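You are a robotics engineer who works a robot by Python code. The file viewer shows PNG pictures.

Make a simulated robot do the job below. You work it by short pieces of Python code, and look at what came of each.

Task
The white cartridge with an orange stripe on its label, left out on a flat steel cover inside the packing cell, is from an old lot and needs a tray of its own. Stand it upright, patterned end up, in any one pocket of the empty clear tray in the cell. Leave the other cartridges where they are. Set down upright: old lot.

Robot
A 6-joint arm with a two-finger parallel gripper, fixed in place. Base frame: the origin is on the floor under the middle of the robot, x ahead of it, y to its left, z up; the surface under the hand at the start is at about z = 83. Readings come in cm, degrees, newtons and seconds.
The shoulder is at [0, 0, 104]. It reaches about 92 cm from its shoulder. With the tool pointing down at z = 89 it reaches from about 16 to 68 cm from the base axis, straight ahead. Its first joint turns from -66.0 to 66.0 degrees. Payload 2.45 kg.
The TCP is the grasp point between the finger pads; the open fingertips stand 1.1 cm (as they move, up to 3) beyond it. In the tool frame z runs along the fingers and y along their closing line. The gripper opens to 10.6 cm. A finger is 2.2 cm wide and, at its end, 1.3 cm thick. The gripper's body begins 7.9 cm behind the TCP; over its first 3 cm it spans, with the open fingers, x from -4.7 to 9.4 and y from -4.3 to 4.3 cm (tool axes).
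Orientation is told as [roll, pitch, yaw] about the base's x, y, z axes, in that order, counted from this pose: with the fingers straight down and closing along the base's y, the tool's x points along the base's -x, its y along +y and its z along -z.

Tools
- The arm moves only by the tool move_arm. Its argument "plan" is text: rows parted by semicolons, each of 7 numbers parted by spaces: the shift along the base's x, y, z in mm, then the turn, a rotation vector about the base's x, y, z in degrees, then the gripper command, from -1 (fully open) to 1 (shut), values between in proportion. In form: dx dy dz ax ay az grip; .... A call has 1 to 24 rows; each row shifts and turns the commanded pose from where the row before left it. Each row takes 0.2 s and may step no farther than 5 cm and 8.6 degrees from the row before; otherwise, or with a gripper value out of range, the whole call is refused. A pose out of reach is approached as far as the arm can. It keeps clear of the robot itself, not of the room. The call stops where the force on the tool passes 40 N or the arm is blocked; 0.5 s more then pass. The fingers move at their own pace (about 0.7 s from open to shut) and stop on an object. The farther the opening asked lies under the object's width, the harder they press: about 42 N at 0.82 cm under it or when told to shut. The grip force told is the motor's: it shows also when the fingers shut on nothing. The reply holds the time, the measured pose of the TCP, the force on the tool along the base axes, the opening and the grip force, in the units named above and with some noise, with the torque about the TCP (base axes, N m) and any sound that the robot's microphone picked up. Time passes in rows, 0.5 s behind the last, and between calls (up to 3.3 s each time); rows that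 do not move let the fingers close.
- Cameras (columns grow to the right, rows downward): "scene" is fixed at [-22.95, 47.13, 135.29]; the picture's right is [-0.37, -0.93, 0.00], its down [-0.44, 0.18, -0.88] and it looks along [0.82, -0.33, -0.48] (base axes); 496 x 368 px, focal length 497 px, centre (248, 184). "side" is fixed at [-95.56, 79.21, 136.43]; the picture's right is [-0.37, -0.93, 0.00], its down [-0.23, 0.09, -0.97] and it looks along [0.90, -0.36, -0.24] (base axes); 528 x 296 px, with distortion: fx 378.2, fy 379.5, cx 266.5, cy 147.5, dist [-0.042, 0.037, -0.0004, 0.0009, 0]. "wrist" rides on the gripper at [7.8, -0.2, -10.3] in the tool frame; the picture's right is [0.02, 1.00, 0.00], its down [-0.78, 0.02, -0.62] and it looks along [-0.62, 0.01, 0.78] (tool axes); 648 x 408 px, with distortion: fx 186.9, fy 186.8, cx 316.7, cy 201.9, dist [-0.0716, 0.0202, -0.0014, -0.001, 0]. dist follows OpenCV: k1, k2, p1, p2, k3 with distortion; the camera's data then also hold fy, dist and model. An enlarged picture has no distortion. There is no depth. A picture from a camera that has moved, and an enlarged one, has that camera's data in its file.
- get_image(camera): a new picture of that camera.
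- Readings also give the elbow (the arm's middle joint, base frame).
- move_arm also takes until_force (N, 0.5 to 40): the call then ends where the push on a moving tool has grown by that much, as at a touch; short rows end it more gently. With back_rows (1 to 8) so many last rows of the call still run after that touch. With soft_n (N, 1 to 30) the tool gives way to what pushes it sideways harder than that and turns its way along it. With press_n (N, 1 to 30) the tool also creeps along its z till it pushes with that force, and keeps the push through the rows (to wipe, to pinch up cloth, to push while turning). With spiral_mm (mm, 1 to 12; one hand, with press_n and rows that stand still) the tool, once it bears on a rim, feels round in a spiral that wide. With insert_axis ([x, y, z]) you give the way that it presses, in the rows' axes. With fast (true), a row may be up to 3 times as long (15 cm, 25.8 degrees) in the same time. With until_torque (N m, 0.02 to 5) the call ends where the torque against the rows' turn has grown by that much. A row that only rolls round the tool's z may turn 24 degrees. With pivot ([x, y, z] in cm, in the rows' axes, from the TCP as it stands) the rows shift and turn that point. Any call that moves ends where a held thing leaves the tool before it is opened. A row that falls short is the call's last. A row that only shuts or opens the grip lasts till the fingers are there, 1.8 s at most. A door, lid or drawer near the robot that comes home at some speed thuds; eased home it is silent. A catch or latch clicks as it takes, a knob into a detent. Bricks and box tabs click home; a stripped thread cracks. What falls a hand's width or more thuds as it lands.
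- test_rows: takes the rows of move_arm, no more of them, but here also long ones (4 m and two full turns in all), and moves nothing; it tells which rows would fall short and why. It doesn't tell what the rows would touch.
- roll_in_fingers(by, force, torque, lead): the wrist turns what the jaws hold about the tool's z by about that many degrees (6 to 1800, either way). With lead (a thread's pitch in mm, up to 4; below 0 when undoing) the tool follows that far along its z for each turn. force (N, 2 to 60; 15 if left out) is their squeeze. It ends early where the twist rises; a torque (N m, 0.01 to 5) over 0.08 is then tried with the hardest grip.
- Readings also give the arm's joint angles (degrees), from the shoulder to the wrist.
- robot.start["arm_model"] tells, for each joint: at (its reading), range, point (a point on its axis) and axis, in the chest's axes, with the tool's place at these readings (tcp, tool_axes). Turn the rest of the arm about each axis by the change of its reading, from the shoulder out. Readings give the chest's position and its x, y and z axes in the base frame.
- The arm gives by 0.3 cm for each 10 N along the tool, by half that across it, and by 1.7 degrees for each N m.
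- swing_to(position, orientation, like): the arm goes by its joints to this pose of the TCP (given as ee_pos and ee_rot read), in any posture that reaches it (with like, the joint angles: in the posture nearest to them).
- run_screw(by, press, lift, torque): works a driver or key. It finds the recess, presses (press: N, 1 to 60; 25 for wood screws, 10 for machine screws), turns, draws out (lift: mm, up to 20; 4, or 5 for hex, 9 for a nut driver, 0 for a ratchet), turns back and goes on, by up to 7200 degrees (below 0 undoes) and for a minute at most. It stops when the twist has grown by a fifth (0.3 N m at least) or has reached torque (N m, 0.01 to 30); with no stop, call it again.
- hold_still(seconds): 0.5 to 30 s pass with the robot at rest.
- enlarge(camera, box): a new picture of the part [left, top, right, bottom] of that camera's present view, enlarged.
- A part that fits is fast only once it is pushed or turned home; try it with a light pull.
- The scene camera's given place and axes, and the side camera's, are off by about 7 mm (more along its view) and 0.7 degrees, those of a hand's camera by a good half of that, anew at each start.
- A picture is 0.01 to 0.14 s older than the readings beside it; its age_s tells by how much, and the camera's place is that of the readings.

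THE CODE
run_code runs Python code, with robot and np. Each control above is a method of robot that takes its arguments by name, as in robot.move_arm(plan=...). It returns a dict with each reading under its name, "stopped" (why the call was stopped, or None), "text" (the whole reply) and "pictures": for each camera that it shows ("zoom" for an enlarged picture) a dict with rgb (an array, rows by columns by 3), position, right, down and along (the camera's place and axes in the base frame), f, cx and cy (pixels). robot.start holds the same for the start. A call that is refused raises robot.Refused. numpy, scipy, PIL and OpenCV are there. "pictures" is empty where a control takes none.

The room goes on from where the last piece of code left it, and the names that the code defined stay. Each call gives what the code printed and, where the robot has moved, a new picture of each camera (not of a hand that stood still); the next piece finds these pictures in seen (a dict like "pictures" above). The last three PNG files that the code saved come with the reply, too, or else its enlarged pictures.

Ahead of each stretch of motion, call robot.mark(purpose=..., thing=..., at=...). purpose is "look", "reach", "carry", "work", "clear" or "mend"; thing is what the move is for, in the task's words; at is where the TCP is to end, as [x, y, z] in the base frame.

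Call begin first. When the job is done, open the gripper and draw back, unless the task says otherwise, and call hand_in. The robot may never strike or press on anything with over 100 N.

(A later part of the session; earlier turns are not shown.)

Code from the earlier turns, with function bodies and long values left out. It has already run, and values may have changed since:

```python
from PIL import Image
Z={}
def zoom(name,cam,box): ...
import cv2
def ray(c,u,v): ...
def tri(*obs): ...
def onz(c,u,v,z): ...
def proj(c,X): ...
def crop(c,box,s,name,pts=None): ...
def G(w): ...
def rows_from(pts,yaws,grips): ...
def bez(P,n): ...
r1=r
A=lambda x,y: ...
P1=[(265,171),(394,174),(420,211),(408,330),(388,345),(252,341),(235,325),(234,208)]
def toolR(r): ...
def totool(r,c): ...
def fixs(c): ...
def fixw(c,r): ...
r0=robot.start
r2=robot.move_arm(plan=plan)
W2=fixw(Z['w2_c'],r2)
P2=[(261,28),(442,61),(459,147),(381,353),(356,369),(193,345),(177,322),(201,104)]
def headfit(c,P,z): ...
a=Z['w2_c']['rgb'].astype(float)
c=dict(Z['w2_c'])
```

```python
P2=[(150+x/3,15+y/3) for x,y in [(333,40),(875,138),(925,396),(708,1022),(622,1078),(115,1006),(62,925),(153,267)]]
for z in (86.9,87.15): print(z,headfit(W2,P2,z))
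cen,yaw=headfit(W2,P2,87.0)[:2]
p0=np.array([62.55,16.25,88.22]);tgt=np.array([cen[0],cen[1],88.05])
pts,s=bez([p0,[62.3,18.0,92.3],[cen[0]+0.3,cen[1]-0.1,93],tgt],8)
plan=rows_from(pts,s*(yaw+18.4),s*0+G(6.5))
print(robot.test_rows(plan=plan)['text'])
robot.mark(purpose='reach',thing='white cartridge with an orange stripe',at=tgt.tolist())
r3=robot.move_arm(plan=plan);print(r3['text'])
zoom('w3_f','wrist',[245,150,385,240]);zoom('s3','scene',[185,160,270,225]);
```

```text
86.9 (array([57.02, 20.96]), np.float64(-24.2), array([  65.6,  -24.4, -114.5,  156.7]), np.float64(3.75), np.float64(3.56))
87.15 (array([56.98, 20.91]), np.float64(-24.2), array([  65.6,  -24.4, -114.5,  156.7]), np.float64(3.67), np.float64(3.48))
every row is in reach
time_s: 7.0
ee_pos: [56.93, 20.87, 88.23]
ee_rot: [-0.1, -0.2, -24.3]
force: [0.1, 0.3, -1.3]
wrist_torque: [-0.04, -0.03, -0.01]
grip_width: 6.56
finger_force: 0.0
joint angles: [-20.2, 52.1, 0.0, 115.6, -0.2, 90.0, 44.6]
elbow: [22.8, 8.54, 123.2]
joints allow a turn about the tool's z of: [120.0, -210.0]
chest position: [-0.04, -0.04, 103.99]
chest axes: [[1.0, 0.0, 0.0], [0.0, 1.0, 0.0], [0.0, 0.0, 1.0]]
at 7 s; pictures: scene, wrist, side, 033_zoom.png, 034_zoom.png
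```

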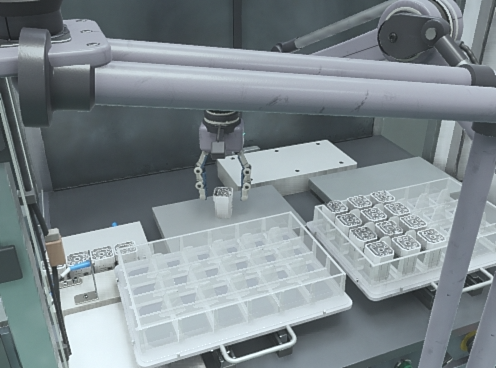

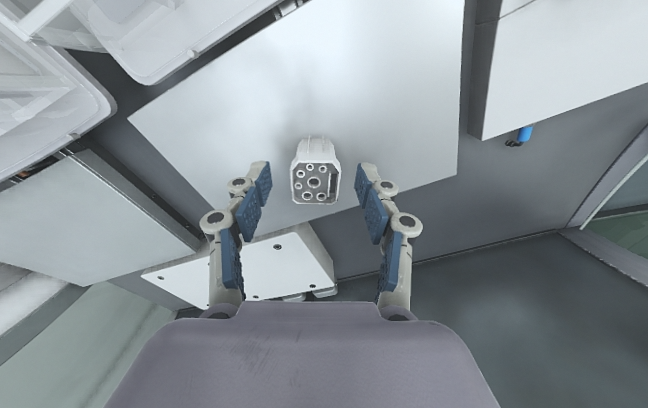

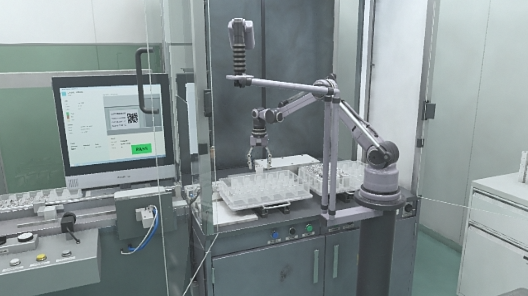

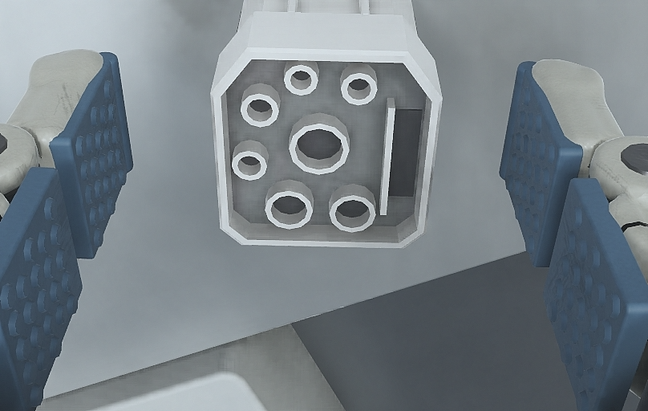

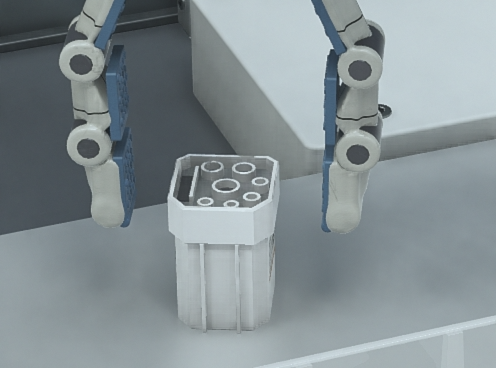

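```python
g=G(2.9)
r4=robot.move_arm(plan=f'0.4 0.7 -2 0 0 0 {g:.3f}; 0 0 0 0 0 0 {g:.3f}; 0 0 0 0 0 0 {g:.3f}');print(r4['text'])
zoom('w4_f','wrist',[245,128,385,218]);zoom('s4','scene',[185,160,270,225]);
```

```text
time_s: 8.1
ee_pos: [56.93, 20.88, 87.97]
ee_rot: [0.0, -0.2, -24.3]
force: [-0.2, -0.9, 2.4]
mean force: [0.08, -0.35, 2.64]
wrist_torque: [0.02, -0.04, -0.04]
grip_width: 3.61
finger_force: 24.4
joint angles: [-20.2, 52.4, 0.0, 115.7, -0.2, 89.9, 44.6]
elbow: [23.35, 8.11, 123.25]
joints allow a turn about the tool's z of: [120.0, -210.0]
chest position: [-0.04, -0.04, 103.99]
chest axes: [[1.0, 0.0, 0.0], [0.0, 1.0, 0.0], [0.0, 0.0, 1.0]]
at 8 s; pictures: scene, wrist, side, 037_zoom.png, 038_zoom.png
```

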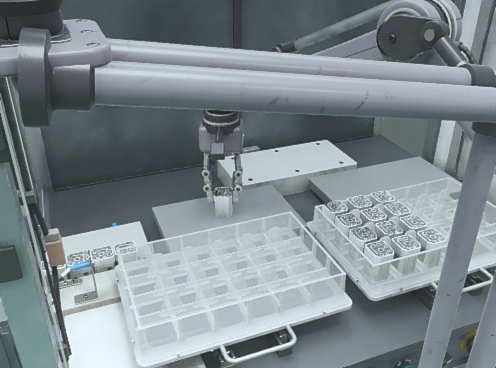

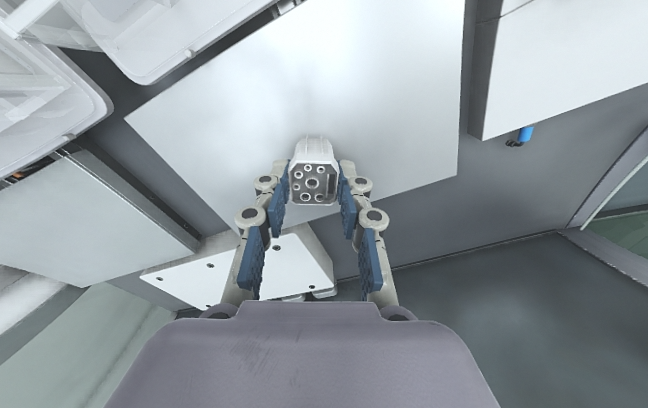

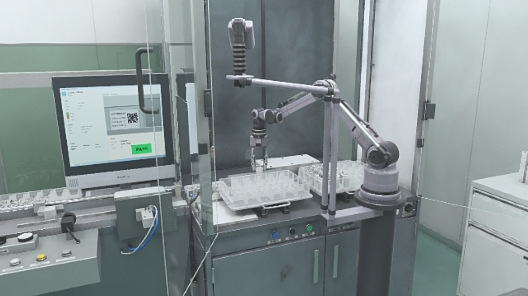

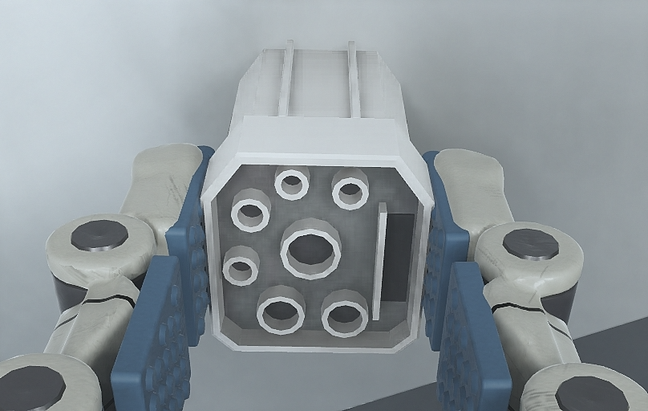

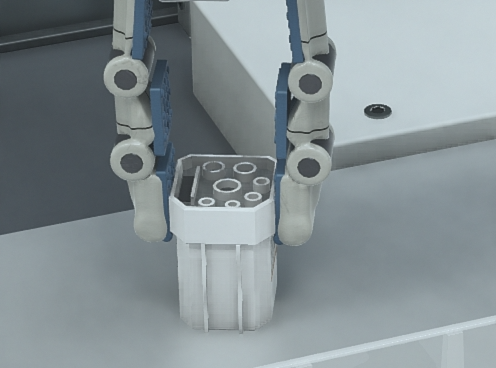

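```python
def rect(c,z,xr,yr,s=50,lo=None,hi=None):
    xs=np.arange(xr[0],xr[1],1/s);ys=np.arange(yr[0],yr[1],1/s)
    X,Y=np.meshgrid(xs,ys,indexing='ij');q=np.stack([X,Y,X*0+z],-1)-c['position']
    u=c['cx']+c['f']*(q@c['right'])/(q@c['along']);v=c['cy']+c['f']*(q@c['down'])/(q@c['along'])
    a=cv2.remap(c['rgb'],(u-.5).astype('f4'),(v-.5).astype('f4'),cv2.INTER_CUBIC)
    if lo: a=np.clip((a.astype(float)-lo)*255/(hi-lo),0,255).astype(np.uint8)
    for x in range(int(np.ceil(xr[0])),int(xr[1])):
        k=int((x-xr[0])*s);cv2.line(a,(0,k),(12,k),(255,0,0),1);cv2.putText(a,str(x),(14,k+4),0,.4,(255,0,0))
    for y in range(int(np.ceil(yr[0])),int(yr[1])):
        k=int((y-yr[0])*s);cv2.line(a,(k,0),(k,12),(255,0,0),1);cv2.putText(a,str(y),(k-8,24),0,.4,(255,0,0))
    return a
Image.fromarray(rect(fixw(Z['w_t1'],r0),83.4,(30,48),(11,30),50,140,240)).save('a.png')
Image.fromarray(rect(fixw(Z['w_t'],r0),87.8,(22,48),(9,46),28,120,240)).save('b.png')
# has the tray stayed put?
a=robot.start['pictures']['scene']['rgb'].astype(int);b=robot.get_image(camera='scene')['pictures']['scene']['rgb'].astype(int)
Image.fromarray(np.clip(abs(a-b)*4,0,255).astype(np.uint8)).save('c.png')
```

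```text
at 8 s; pictures: a.png, b.png, c.png
```

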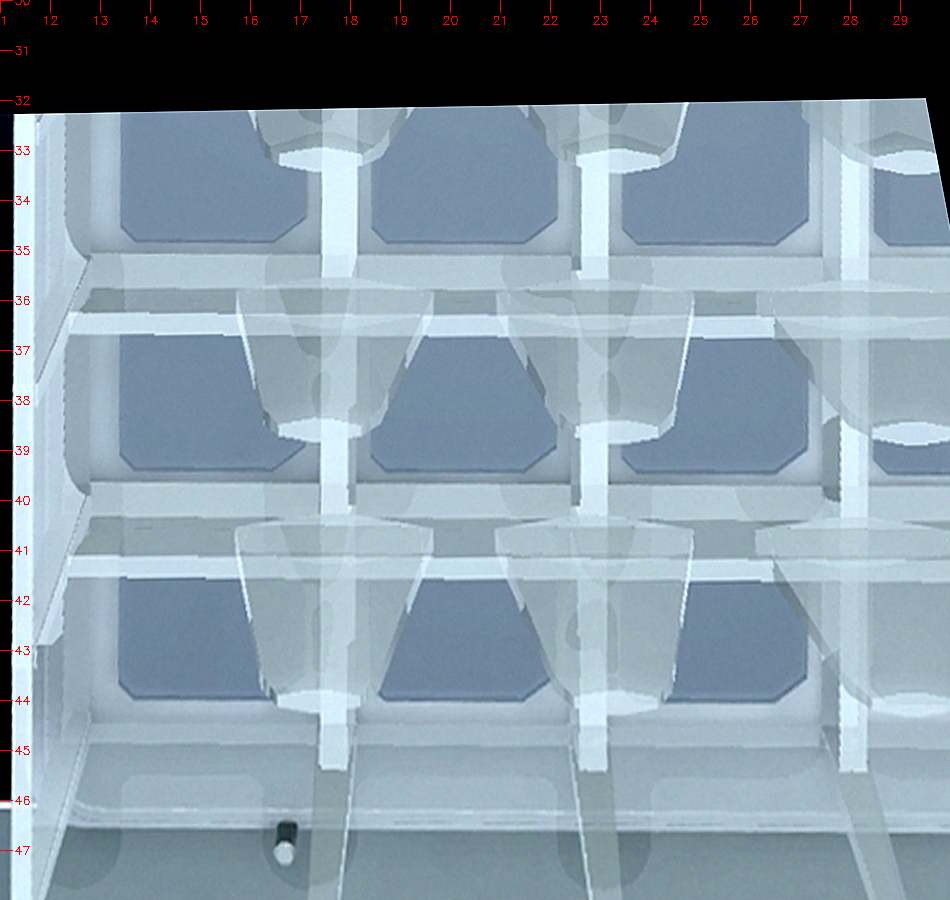

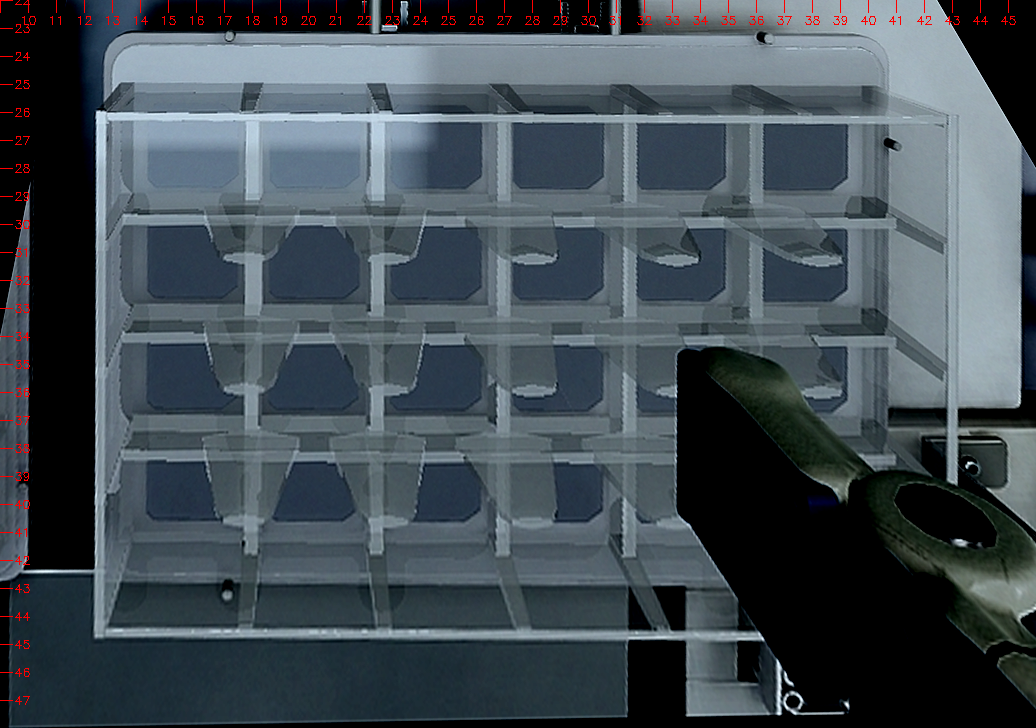

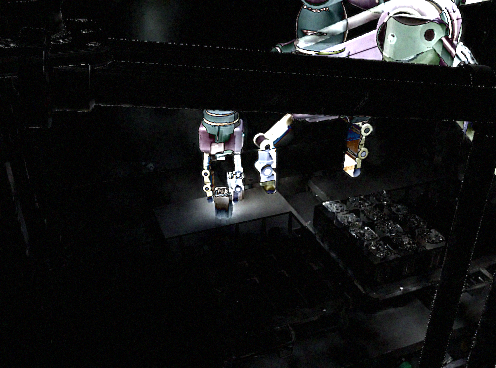

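```python
p0=np.array([56.95,20.9,87.95]);tgt=np.array([37.65,20.28,95.8])
pts,s=bez([p0,[56.95,20.9,100],[42,20.4,100],tgt],12)
print(pts.round(1).tolist())
ys=np.clip((s-0.08)/0.85,0,1)
plan=rows_from(pts,ys*24.2,s*0+g)
print(robot.test_rows(plan=plan)['text'])
robot.mark(purpose='carry',thing='white cartridge with an orange stripe',at=tgt.tolist())
r5=robot.move_arm(plan=plan);print(r5['text'])
zoom('w5_f','wrist',[245,128,385,218]);zoom('w5_t','wrist',[235,80,395,180]);zoom('s5','scene',[205,160,315,265]);
```

```text
[[57.0, 20.9, 88.0], [56.9, 20.9, 88.5], [56.8, 20.9, 89.9], [56.3, 20.9, 91.9], [55.0, 20.8, 94.3], [52.8, 20.8, 96.3], [50.0, 20.7, 97.7], [46.8, 20.6, 98.3], [43.8, 20.5, 98.2], [41.2, 20.4, 97.7], [39.2, 20.3, 96.9], [38.0, 20.3, 96.1], [37.6, 20.3, 95.8]]
every row is in reach
time_s: 10.9
ee_pos: [37.74, 20.36, 95.7]
ee_rot: [0.2, 0.0, -0.2]
force: [0.3, 0.9, -0.7]
wrist_torque: [0.03, 0.02, 0.02]
grip_width: 3.61
finger_force: 25.0
joint angles: [-28.2, 16.1, 0.0, 122.9, 0.2, 89.9, 28.4]
elbow: [7.8, 4.02, 133.99]
joints allow a turn about the tool's z of: [140.0, -200.0]
chest position: [-0.04, -0.04, 103.99]
chest axes: [[1.0, 0.0, 0.0], [0.0, 1.0, 0.0], [0.0, 0.0, 1.0]]
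at 11 s; pictures: scene, wrist, side, 043_zoom.png, 044_zoom.png, 045_zoom.png
```

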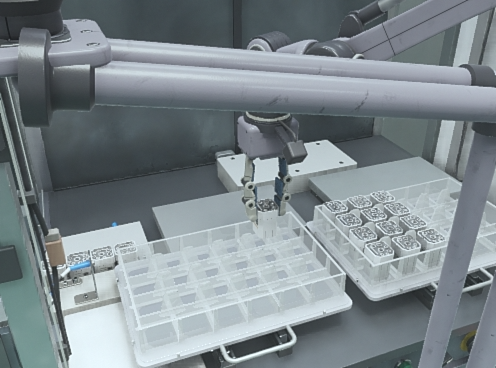

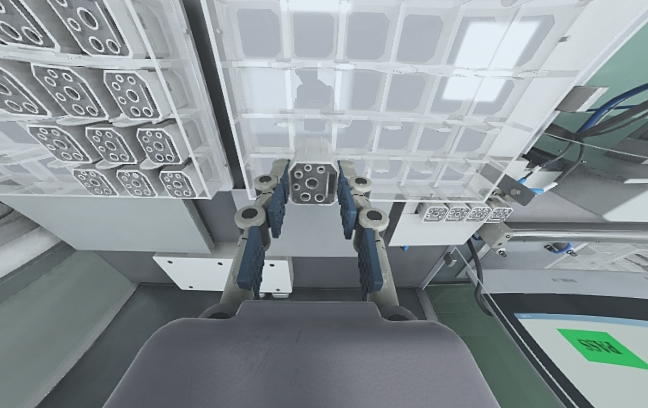

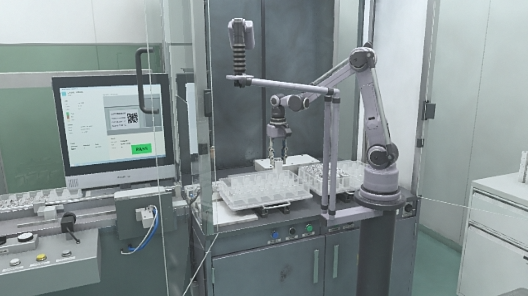

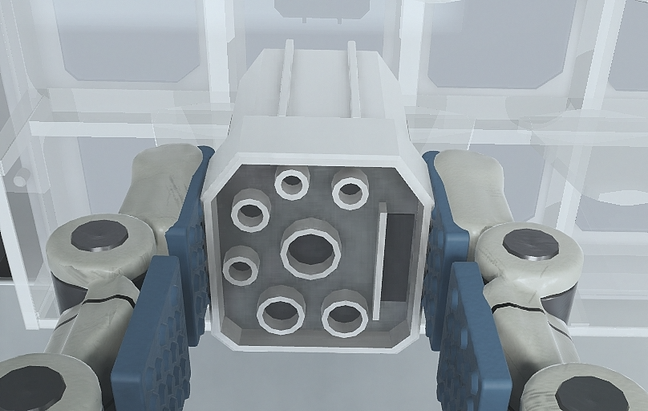

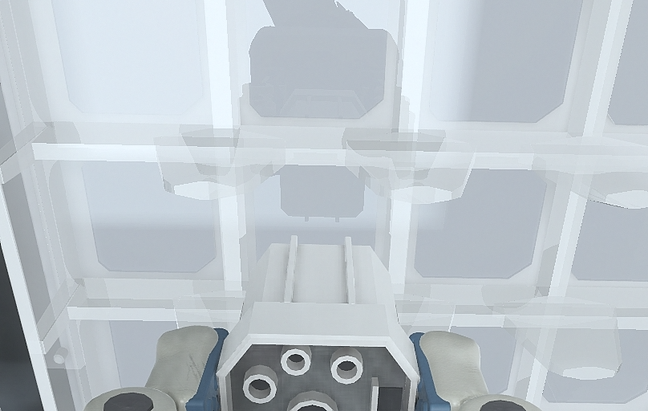

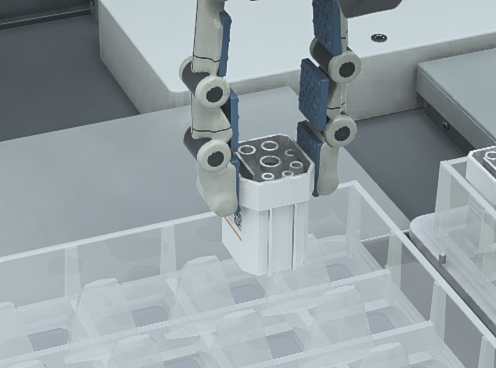

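```python
zoom('w5_u','wrist',[225,5,405,180])
W5=fixw(Z['w5_f'],r5)
P5=[(236,152),(399,156),(432,205),(417,338),(393,353),(233,350),(212,333),(203,199)]
for z in (94.5,94.7,94.9): print(z,headfit(W5,P5,z))
print('rib feet',onz(W5,290,40,89.7),onz(W5,352,41,89.7))
Image.fromarray(rect(fixw(Z['w5_t'],r5),83.4,(30,48),(11,30),50,150,230)).save('a.png')
Image.fromarray(rect(fixw(Z['w5_u'],r5),83.4,(25,43),(11,30),50,150,230)).save('b.png')
Image.fromarray(rect(fixw(Z['w0_a'],r0),83.4,(25,43),(11,30),50,130,230)).save('c.png')
print('posts',tri((fixw(Z['w5_t'],r5),196,190),(fixw(Z['w_t1'],r0),277,175)),tri((fixw(Z['w5_t'],r5),423,195),(fixw(Z['w_t1'],r0),439,177)))
```

```text
94.5 (array([37.83, 20.39]), np.float64(-0.7), array([ 89.3,  -0.4, -90.6, 179. ]), np.float64(3.83), np.float64(3.59))
94.7 (array([37.7, 20.4]), np.float64(-0.7), array([ 89.3,  -0.4, -90.6, 179. ]), np.float64(3.77), np.float64(3.53))
94.9 (array([37.57, 20.4 ]), np.float64(-0.7), array([ 89.3,  -0.4, -90.6, 179. ]), np.float64(3.7), np.float64(3.46))
rib feet [35.86047658 19.82080517 89.7       ] [35.86068326 21.02670872 89.7       ]
posts (array([34.92, 17.84, 89.49]), [0.16, 0.16]) (array([35.14, 22.72, 89.  ]), [0.01, 0.01])
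at 11 s; pictures: a.png, b.png, c.png
```

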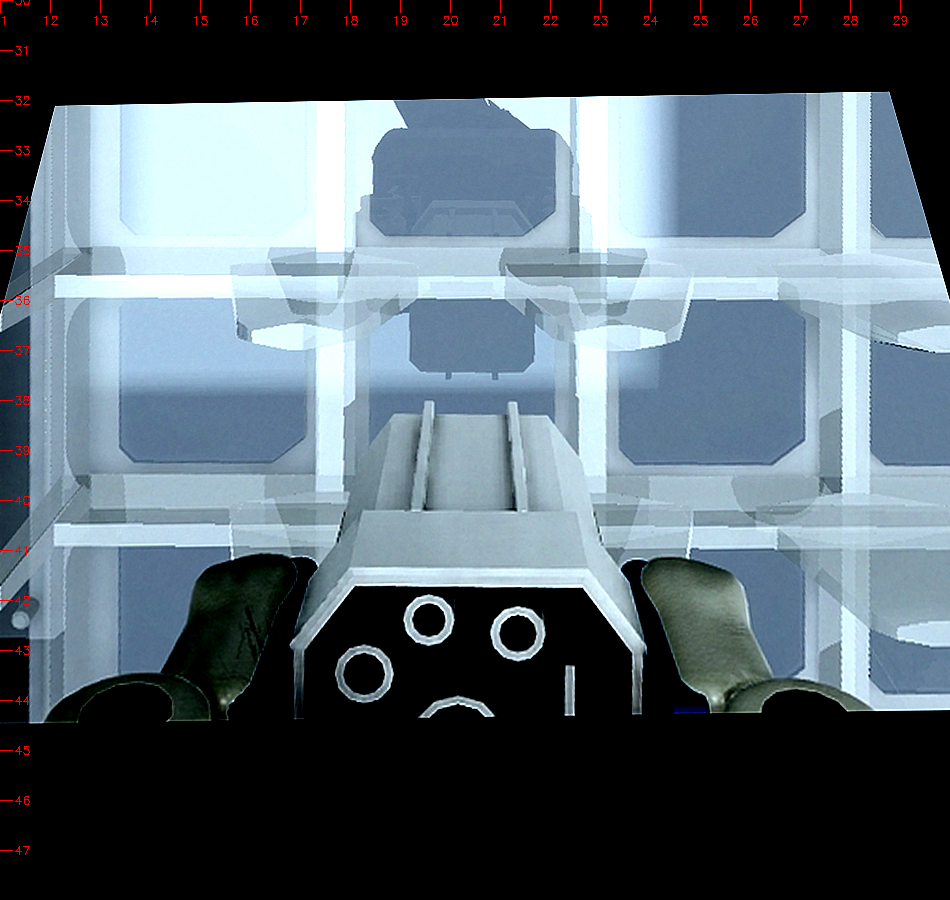

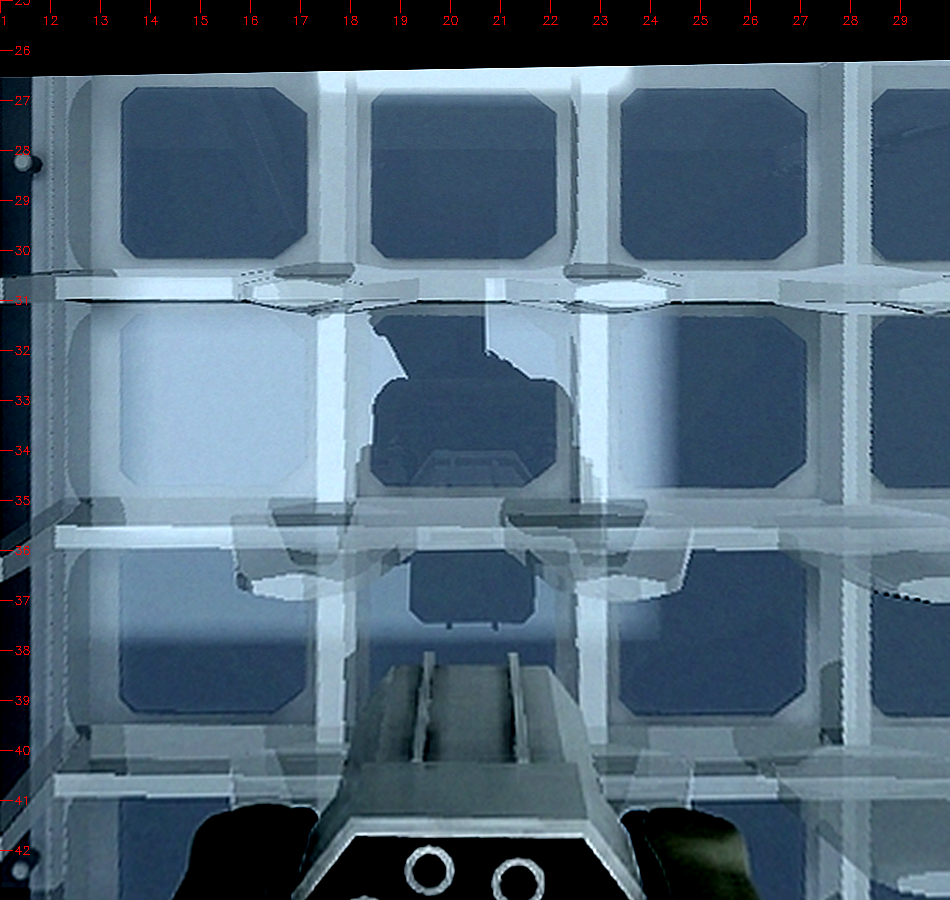

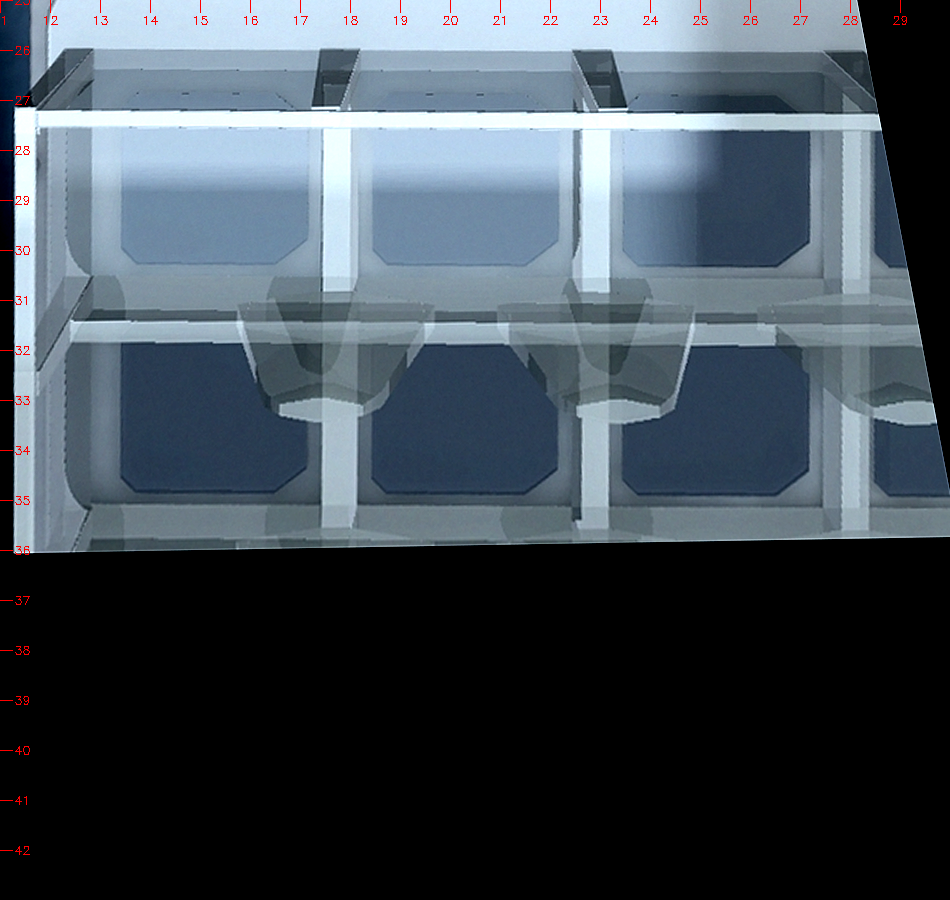

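```python
robot.mark(purpose='carry',thing='white cartridge with an orange stripe',at=[37.53,20.22,89.4])
rows=[(-1.2,-0.9,-10,0.2),(-0.7,-0.5,-15,0.2),(0,0,-15,0),(0,0,-12,0),(0,0,-5,0),(0,0,-3,0),(0,0,-2,0),(0,0,-2,0),(0,0,-2,0),(0,0,-2,0)]
plan='; '.join(f'{a} {b} {c} 0 0 {d} {g:.3f}' for a,b,c,d in rows)
r6=robot.move_arm(plan=plan,until_force=4);print(r6['text'])
zoom('w6_f','wrist',[245,128,385,218]);zoom('w6_t','wrist',[235,80,395,180]);zoom('s6','scene',[225,195,310,280]);
```

```text
time_s: 14.5
ee_pos: [37.44, 20.16, 89.46]
ee_rot: [0.2, -0.1, 0.3]
force: [-1.1, -0.6, 0.9]
wrist_torque: [0.02, 0.06, -0.04]
grip_width: 3.61
finger_force: 25.2
joint angles: [-28.2, 23.4, 0.0, 135.6, 0.2, 89.9, 27.8]
elbow: [10.99, 6.06, 132.33]
joints allow a turn about the tool's z of: [140.0, -200.0]
chest position: [-0.04, -0.04, 103.99]
chest axes: [[1.0, 0.0, 0.0], [0.0, 1.0, 0.0], [0.0, 0.0, 1.0]]
stopped in row 9: the force on the tool changed by as much as was asked; the commanded pose now lies on the row's line, as far along as the tool got
at 15 s; pictures: scene, wrist, side, 049_zoom.png, 050_zoom.png, 051_zoom.png
```

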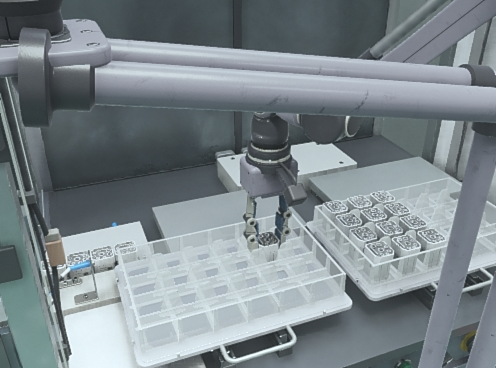

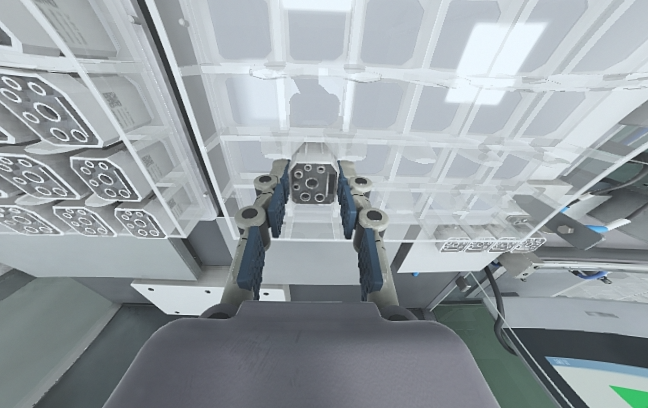

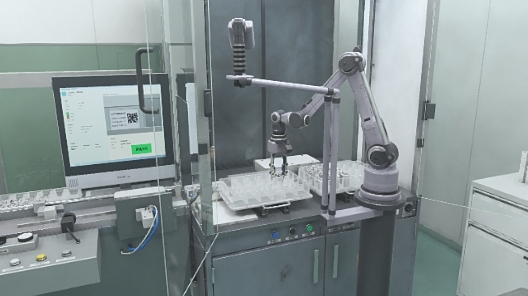

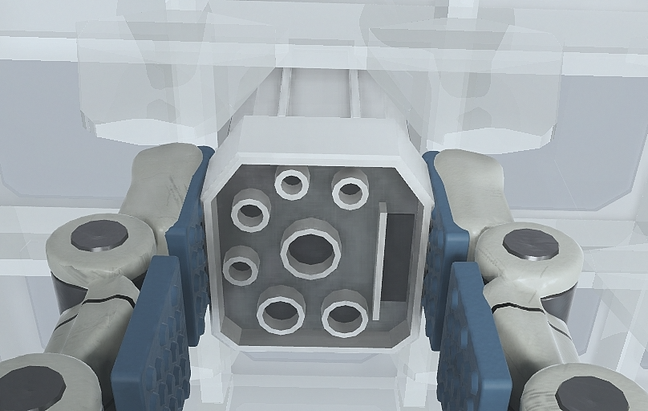

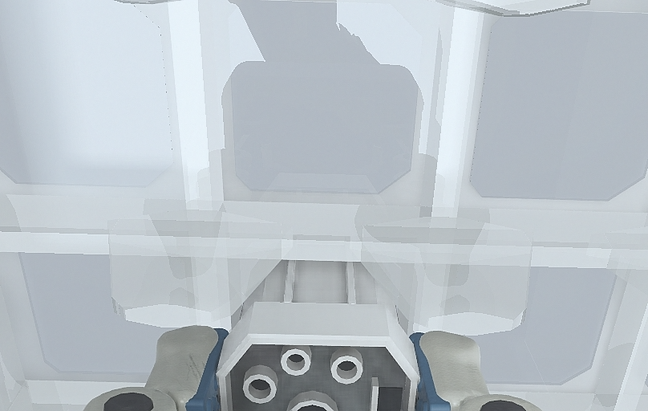

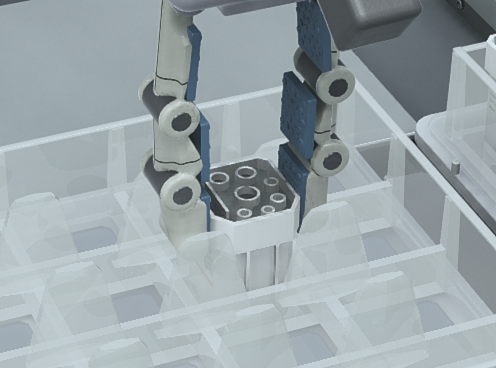

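```python
w5=fixw(r5['pictures']['wrist'],r5);w6=fixw(r6['pictures']['wrist'],r6)
print('other tray row2 col1 centre ring',tri((fixw(Z['w0_o'],r0),537,298),(w5,131,95),(w6,45,113)))
print(tri((fixw(Z['w0_o'],r0),537,298),(w6,45,113)))
for z in (88.3,88.5): print(z,headfit(fixw(Z['w6_f'],r6),P5,z))
print('floor corner',tri((fixw(Z['w6_t'],r6),614,202),(fixw(Z['w5_t'],r5),535,125),(fixw(Z['w0_a'],r0),543,387)))
print('floor corner',tri((fixw(Z['w6_t'],r6),17,183),(fixw(Z['w5_t'],r5),85,115),(fixw(Z['w0_a'],r0),158,377)))
```

```text
Traceback (most recent call last):
  File "code22", line 1, in <module>
    w5=fixw(r5['pictures']['wrist'],r5);w6=fixw(r6['pictures']['wrist'],r6)
            ~~~~~~~~~~~~~~^^^^^^^^^
KeyError: 'wrist'
at 15 s; pictures: none, as the robot has not moved
```

```python
w6=fixw(robot.get_image(camera='wrist')['pictures']['wrist'],r6)
print('other tray ring',tri((fixw(Z['w0_o'],r0),537,298),(w6,45,113)))
for z in (88.3,88.5): print(z,headfit(fixw(Z['w6_f'],r6),P5,z))
print('floor corner',tri((fixw(Z['w6_t'],r6),614,202),(fixw(Z['w5_t'],r5),535,125),(fixw(Z['w0_a'],r0),543,387)))
print('floor corner',tri((fixw(Z['w6_t'],r6),17,183),(fixw(Z['w5_t'],r5),85,115),(fixw(Z['w0_a'],r0),158,377)))
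print('own ring',tri((fixw(Z['w6_f'],r6),310,253),(fixs(Z['s6']),247,193)))
```

```text
other tray ring (array([32.84,  4.75, 88.58]), [0.06, 0.06])
88.3 (array([37.66, 20.26]), np.float64(-0.1), array([ 89.9,   0.2, -90. , 179.5]), np.float64(3.85), np.float64(3.6))
88.5 (array([37.53, 20.26]), np.float64(-0.1), array([ 89.9,   0.2, -90. , 179.5]), np.float64(3.78), np.float64(3.54))
floor corner (array([34.65, 26.38, 83.95]), [0.07, 0.1, 0.03])
floor corner (array([34.71, 13.78, 83.53]), [0.02, 0.02, 0.01])
own ring (array([37.42, 20.19, 88.49]), [0.05, 0.05])
at 15 s; pictures: none, as the robot has not moved
```

```python
robot.mark(purpose='clear',thing='white cartridge with an orange stripe',at=[37.45,20.2,103.5])
go=G(5.4)
rows=[(0,go),(0,go),(6,go),(16,go),(26,go),(32,-0.4),(30,-0.8),(21,-1),(9,-1)]
r7=robot.move_arm(plan='; '.join(f'0 0 {a} 0 0 0 {b:.3f}' for a,b in rows));print(r7['text'])
zoom('w7','wrist',[255,95,375,175]);zoom('s7','scene',[225,205,310,280]);
a=robot.start['pictures']['scene']['rgb'].astype(int);b=robot.get_image(camera='scene')['pictures']['scene']['rgb'].astype(int)
Image.fromarray(Z['w7']['rgb']).save('a.png');Image.fromarray(Z['s7']['rgb']).save('b.png')
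Image.fromarray(np.clip(abs(a-b)*4,0,255).astype(np.uint8)).save('c.png')
```

```text
time_s: 17.0
ee_pos: [37.51, 20.17, 103.3]
ee_rot: [0.2, 0.0, 0.3]
force: [0.2, 0.2, 1.1]
wrist_torque: [-0.02, -0.01, -0.02]
grip_width: 10.54
finger_force: 0.1
joint angles: [-28.2, 9.4, 0.0, 107.8, 0.2, 90.0, 27.9]
elbow: [4.49, 2.34, 134.67]
joints allow a turn about the tool's z of: [140.0, -200.0]
chest position: [-0.04, -0.04, 103.99]
chest axes: [[1.0, 0.0, 0.0], [0.0, 1.0, 0.0], [0.0, 0.0, 1.0]]
at 17 s; pictures: scene, wrist, side, a.png, b.png, c.png
```

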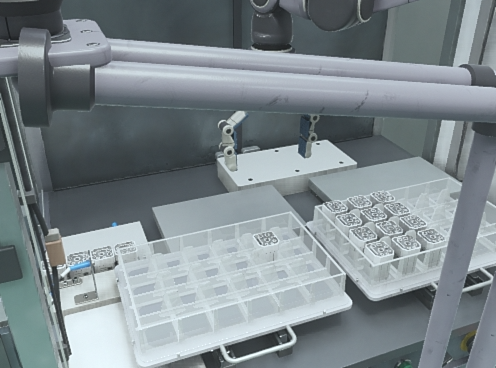

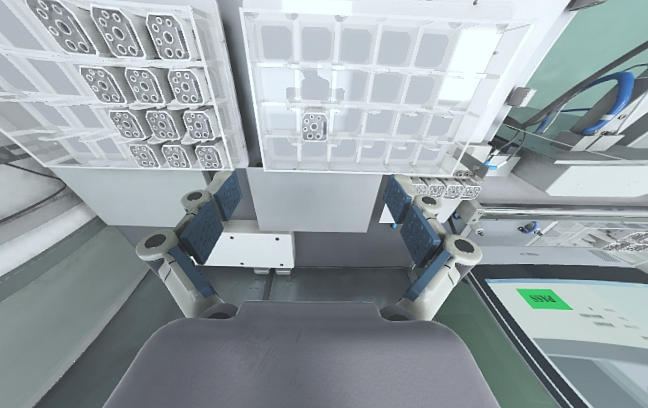

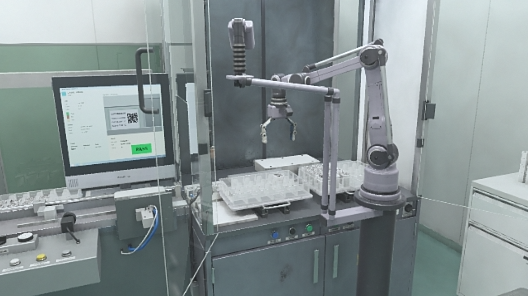

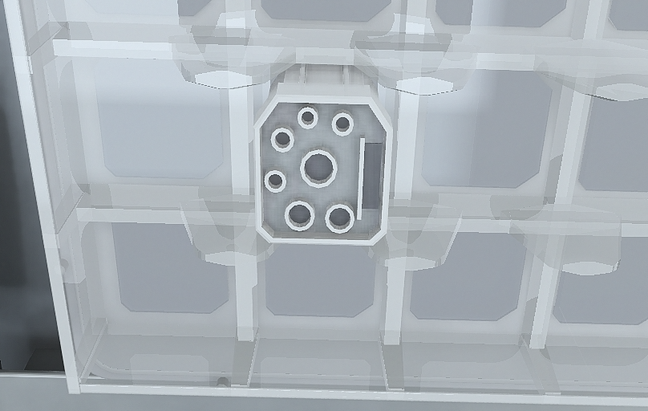

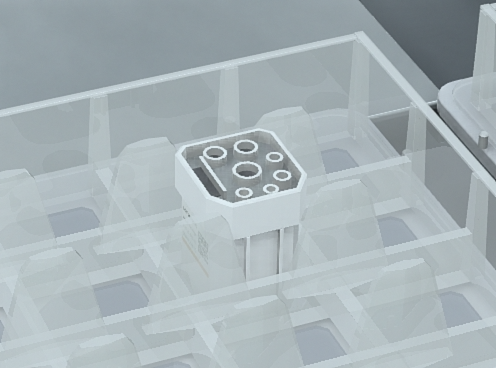

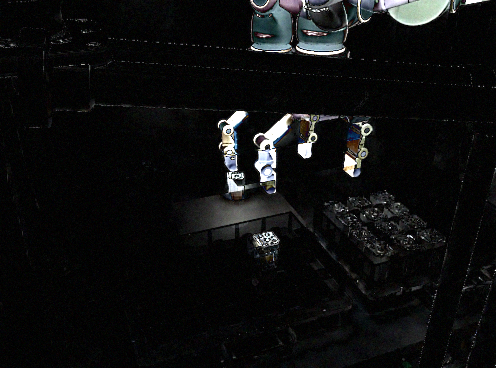

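Request:
hand_in()

```text
Handed in.
```

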